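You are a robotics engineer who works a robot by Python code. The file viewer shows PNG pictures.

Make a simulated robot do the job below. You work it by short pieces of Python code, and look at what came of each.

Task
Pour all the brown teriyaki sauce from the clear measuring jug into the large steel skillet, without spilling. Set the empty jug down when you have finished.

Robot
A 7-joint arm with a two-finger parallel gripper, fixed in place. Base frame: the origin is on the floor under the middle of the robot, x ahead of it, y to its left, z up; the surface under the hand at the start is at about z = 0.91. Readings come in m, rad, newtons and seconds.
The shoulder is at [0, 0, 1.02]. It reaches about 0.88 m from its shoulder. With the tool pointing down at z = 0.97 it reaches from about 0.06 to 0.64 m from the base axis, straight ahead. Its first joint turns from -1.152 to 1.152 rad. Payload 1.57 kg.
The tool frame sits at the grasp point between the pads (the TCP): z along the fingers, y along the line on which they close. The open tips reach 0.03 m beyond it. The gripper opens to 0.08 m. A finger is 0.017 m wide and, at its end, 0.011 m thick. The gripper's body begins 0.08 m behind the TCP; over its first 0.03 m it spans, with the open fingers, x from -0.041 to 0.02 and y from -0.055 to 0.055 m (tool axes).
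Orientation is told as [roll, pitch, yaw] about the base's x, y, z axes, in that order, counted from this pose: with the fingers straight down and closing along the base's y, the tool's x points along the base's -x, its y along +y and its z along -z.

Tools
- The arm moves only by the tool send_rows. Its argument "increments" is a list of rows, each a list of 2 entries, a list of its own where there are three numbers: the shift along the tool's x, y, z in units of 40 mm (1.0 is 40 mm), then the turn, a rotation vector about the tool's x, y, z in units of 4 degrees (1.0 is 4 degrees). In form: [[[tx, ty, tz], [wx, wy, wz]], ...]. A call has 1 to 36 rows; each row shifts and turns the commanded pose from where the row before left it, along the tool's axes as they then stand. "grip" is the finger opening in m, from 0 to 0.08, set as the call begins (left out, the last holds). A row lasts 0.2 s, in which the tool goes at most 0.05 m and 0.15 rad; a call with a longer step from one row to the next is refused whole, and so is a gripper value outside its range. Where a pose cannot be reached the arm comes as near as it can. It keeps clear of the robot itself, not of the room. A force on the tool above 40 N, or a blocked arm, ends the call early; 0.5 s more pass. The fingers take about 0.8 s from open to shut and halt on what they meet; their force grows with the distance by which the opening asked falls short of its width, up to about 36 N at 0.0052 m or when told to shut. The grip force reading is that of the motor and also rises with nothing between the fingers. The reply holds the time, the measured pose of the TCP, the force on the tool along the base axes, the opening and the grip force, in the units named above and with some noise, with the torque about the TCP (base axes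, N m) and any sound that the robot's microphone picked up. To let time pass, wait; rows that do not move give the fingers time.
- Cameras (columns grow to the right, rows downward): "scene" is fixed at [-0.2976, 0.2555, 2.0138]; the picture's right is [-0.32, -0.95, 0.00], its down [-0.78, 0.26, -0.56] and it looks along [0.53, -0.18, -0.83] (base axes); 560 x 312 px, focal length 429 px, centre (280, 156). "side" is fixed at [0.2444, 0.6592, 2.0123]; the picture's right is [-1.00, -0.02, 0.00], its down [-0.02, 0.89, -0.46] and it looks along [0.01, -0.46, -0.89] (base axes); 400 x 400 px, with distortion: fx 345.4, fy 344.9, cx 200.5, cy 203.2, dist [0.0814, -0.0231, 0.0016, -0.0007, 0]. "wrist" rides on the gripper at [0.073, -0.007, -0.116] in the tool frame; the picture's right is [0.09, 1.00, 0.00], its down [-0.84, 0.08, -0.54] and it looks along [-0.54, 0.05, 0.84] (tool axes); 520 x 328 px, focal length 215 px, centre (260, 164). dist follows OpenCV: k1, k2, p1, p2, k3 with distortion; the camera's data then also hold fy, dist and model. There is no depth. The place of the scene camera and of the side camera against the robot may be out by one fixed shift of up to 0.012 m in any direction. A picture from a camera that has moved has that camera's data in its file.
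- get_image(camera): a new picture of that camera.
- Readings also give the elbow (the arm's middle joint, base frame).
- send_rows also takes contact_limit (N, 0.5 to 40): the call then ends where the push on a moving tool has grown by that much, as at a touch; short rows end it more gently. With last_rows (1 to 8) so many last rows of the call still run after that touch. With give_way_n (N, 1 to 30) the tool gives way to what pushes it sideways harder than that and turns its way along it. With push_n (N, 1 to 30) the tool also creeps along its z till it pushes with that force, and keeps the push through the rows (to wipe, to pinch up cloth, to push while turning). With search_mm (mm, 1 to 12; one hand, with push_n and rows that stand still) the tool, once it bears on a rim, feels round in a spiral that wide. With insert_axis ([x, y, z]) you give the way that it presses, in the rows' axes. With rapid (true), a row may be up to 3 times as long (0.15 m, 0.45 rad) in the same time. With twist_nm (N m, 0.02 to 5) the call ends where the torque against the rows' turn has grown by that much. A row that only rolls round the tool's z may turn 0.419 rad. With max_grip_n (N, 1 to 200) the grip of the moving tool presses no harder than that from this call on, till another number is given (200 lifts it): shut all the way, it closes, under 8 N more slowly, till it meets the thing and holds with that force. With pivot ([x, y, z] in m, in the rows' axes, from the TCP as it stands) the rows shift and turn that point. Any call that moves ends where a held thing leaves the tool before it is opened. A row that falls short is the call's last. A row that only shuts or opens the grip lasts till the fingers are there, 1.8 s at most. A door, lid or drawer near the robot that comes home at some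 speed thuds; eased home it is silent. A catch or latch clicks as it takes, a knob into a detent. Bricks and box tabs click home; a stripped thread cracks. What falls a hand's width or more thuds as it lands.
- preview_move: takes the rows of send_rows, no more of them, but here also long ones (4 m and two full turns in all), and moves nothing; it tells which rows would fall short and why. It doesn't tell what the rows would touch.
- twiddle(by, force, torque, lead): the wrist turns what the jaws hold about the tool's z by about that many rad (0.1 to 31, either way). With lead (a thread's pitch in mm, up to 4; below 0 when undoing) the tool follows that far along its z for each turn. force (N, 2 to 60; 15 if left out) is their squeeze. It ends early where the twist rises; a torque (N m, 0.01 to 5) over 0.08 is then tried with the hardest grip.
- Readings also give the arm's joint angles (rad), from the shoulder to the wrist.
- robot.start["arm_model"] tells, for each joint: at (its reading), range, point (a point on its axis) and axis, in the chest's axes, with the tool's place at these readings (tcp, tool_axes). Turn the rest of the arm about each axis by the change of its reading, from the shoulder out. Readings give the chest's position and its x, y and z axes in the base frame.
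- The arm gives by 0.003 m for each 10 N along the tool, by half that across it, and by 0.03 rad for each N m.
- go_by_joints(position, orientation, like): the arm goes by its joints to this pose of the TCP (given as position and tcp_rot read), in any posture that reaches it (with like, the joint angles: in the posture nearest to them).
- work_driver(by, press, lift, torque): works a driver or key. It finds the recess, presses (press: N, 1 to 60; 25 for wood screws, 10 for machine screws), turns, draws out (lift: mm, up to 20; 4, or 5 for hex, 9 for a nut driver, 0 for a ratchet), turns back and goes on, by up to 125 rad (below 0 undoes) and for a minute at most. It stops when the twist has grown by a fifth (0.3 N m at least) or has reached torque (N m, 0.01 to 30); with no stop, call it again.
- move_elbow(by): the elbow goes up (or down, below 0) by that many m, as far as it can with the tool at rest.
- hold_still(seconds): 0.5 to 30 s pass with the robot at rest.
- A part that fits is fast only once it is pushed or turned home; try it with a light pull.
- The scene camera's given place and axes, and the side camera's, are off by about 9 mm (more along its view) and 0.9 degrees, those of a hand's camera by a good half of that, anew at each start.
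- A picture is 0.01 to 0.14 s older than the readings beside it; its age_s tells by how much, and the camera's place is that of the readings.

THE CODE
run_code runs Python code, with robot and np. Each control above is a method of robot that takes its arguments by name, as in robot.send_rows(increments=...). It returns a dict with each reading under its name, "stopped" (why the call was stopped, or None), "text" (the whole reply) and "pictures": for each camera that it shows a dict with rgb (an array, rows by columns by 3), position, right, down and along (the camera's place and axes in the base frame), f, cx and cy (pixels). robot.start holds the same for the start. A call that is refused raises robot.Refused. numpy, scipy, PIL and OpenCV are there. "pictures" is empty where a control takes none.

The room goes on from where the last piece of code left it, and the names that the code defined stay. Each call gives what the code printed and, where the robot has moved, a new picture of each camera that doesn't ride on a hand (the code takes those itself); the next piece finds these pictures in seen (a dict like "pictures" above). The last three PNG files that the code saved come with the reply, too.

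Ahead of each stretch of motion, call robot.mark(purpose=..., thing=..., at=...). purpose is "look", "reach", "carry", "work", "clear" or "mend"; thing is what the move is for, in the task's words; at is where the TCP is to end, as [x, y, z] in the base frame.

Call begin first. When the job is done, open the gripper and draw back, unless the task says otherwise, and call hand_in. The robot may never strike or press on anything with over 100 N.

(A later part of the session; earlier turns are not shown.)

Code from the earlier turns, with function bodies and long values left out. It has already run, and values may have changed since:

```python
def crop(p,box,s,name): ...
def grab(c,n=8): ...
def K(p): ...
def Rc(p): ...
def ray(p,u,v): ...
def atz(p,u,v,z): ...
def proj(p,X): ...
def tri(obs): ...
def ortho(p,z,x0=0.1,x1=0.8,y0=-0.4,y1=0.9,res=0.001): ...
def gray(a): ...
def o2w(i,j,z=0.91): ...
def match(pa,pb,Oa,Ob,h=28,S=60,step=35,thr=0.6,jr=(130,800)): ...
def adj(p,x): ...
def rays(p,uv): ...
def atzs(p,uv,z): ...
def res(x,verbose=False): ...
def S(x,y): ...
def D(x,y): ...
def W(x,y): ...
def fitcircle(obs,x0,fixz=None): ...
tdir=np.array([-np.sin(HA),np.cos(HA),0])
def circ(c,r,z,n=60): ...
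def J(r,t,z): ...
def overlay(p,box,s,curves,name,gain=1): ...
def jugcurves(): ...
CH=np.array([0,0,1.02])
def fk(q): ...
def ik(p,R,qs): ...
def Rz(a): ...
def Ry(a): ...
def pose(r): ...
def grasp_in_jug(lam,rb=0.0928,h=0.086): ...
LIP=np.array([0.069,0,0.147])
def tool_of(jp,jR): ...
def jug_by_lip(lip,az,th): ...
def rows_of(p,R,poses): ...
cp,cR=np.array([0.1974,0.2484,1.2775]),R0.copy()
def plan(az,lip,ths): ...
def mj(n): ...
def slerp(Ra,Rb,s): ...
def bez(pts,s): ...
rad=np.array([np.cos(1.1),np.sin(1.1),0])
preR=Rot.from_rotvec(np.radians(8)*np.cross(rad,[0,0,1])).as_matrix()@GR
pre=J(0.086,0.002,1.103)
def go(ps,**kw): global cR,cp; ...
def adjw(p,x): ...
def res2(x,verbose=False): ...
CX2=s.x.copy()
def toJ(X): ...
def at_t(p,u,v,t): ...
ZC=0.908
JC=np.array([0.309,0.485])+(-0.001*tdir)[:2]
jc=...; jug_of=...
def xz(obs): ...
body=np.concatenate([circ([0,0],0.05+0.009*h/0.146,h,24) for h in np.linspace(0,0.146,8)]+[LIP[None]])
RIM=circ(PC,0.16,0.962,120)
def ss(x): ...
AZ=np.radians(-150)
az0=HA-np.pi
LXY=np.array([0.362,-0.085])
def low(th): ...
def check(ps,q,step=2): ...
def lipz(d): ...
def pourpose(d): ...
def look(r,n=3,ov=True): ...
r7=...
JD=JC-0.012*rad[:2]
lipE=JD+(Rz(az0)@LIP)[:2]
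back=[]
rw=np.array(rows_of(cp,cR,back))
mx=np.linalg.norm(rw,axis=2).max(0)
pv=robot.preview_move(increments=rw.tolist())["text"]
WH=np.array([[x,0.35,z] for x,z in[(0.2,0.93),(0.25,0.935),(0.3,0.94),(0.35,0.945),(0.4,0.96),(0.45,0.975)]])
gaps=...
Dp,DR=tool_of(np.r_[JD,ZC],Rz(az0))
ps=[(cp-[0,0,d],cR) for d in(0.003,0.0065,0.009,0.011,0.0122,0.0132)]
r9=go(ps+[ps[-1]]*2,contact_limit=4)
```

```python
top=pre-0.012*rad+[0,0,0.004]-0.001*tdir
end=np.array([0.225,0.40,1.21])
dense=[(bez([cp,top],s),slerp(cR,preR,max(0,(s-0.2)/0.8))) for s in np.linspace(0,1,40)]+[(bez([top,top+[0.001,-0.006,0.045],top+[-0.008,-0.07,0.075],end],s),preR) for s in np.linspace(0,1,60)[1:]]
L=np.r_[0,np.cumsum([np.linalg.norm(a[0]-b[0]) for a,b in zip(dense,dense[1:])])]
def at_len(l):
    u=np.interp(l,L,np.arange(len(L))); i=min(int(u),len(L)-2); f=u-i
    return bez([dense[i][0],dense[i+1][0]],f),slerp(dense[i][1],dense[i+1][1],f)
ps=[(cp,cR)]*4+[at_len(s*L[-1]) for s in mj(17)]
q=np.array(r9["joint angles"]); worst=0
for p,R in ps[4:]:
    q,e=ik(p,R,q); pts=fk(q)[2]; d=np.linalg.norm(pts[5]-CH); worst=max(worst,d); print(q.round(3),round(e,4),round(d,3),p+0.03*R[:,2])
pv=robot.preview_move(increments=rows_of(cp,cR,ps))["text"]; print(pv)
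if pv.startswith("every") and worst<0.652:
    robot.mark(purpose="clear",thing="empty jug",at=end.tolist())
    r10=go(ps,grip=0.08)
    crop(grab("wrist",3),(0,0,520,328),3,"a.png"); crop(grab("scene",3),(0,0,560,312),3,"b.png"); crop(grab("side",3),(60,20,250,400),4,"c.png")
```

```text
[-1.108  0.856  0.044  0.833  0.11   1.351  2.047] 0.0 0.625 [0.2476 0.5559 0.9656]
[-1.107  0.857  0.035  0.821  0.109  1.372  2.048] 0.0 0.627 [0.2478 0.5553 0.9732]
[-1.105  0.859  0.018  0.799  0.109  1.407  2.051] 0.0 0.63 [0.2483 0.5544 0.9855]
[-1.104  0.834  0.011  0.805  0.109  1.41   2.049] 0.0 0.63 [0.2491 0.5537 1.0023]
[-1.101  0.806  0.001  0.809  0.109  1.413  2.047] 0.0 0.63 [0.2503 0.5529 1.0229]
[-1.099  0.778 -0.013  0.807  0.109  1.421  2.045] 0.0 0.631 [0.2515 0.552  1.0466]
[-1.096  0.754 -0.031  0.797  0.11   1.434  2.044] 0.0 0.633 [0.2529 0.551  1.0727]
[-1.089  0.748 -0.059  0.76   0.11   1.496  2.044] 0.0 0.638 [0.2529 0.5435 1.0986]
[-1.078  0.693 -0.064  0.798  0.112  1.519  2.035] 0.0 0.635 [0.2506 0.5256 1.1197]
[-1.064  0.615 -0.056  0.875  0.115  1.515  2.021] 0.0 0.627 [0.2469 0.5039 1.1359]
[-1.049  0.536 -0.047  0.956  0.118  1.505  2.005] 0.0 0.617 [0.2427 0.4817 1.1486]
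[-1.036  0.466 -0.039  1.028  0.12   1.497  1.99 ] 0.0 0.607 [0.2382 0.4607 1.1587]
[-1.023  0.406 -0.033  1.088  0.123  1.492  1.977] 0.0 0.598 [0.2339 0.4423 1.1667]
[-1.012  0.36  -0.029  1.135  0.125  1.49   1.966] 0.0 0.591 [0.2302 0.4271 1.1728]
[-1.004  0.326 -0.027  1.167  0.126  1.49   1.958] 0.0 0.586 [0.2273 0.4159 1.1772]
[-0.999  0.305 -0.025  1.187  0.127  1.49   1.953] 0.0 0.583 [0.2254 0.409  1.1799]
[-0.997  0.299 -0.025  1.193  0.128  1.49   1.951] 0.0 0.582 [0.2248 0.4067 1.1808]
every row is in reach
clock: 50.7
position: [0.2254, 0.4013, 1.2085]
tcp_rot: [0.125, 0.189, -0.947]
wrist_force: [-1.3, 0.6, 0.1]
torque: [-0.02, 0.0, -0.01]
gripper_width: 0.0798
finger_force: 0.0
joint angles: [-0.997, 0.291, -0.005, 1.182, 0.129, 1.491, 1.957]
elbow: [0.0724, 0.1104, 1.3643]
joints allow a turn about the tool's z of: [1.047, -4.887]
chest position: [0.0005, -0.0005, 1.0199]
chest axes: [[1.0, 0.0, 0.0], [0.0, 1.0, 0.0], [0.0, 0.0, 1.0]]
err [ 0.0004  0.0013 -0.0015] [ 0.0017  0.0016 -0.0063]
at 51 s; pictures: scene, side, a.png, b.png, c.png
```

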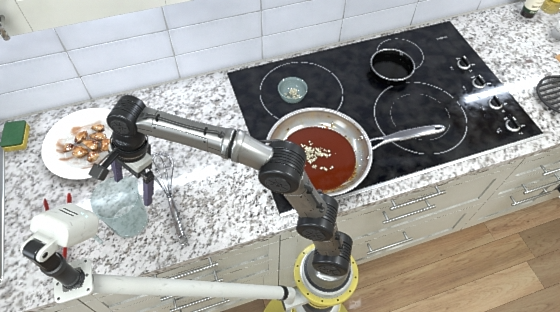

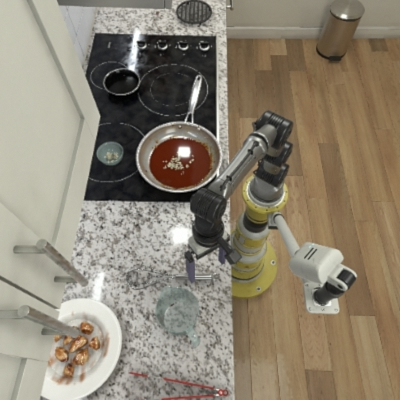

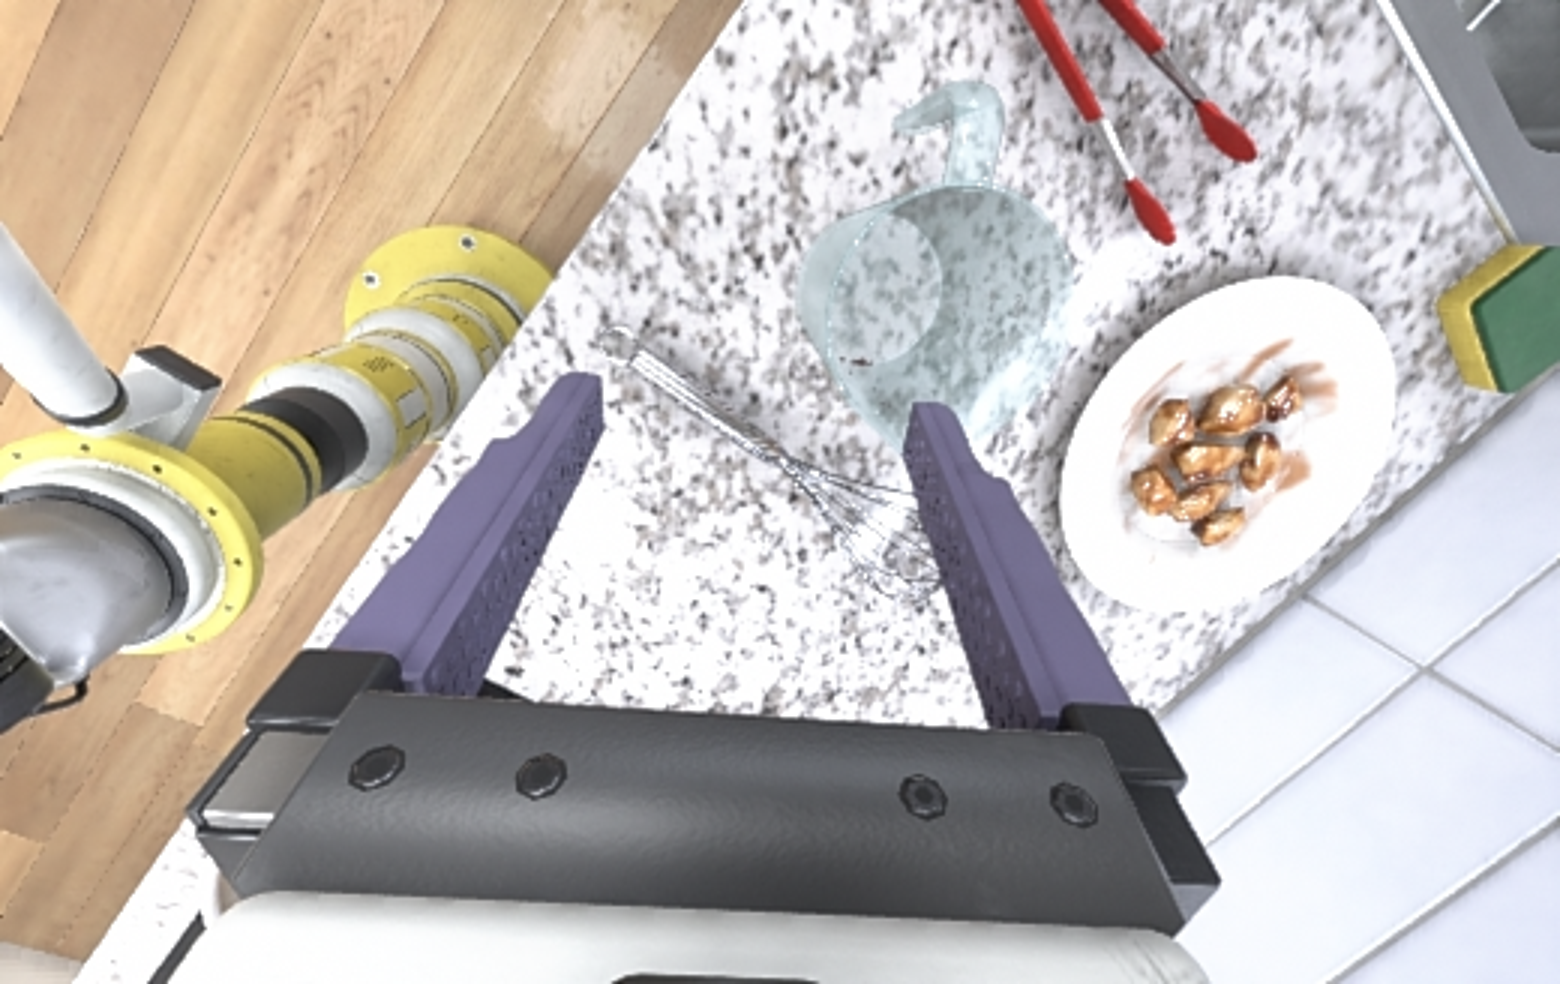

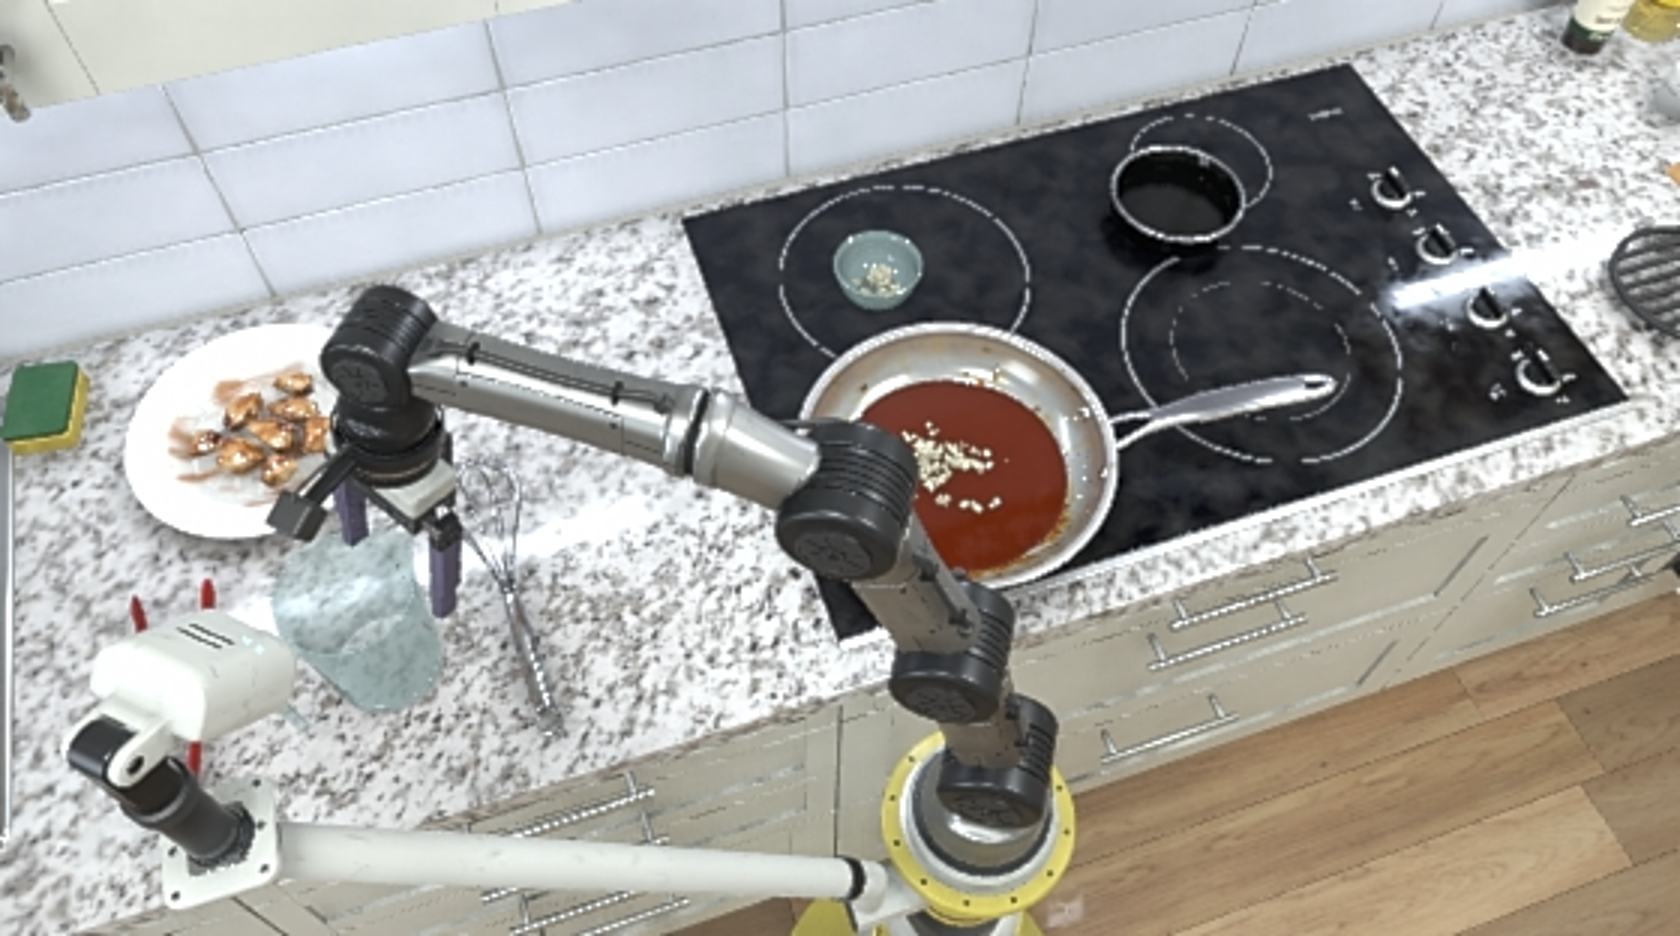

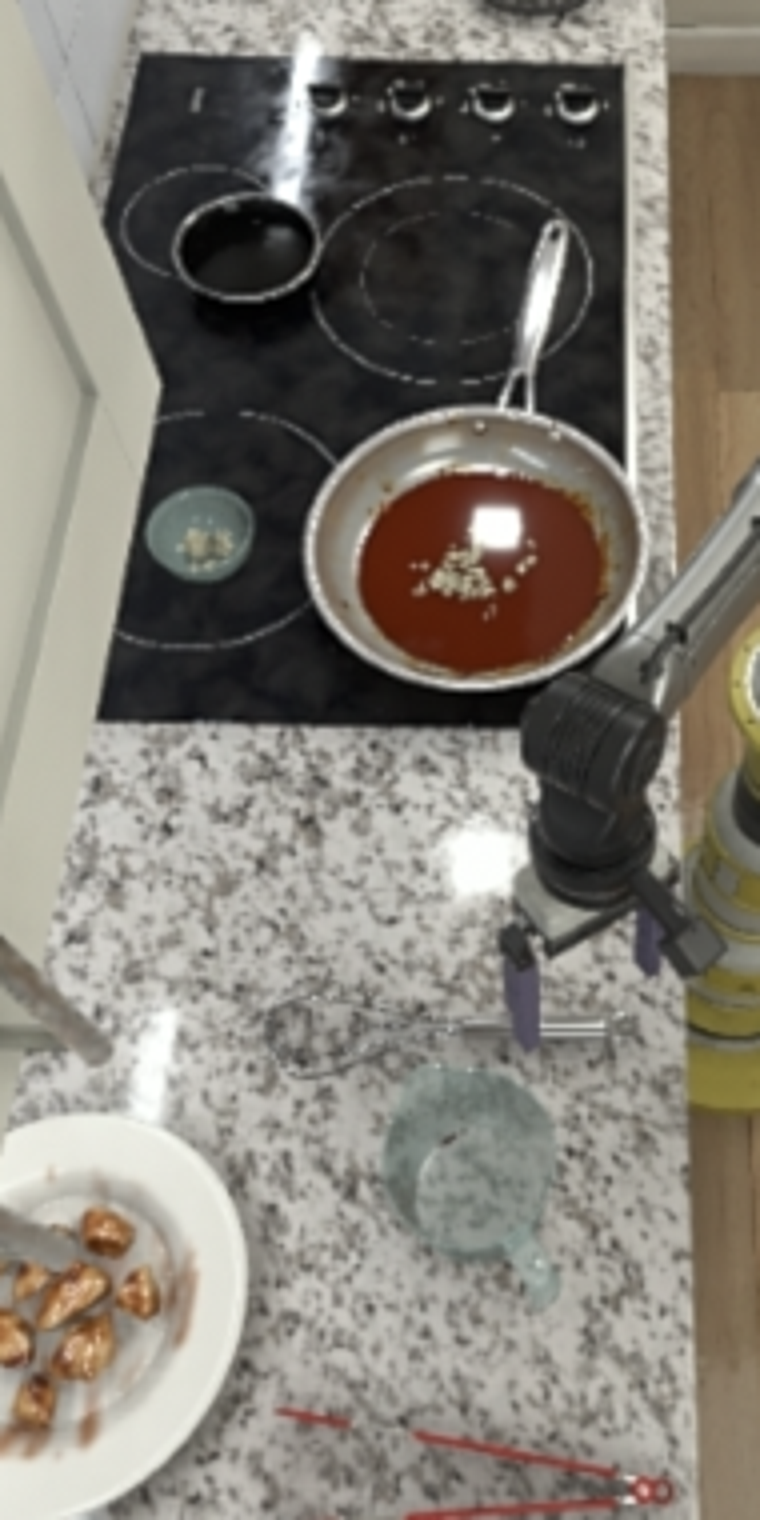

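Request:
hand_in()

```text
Handed in.
```

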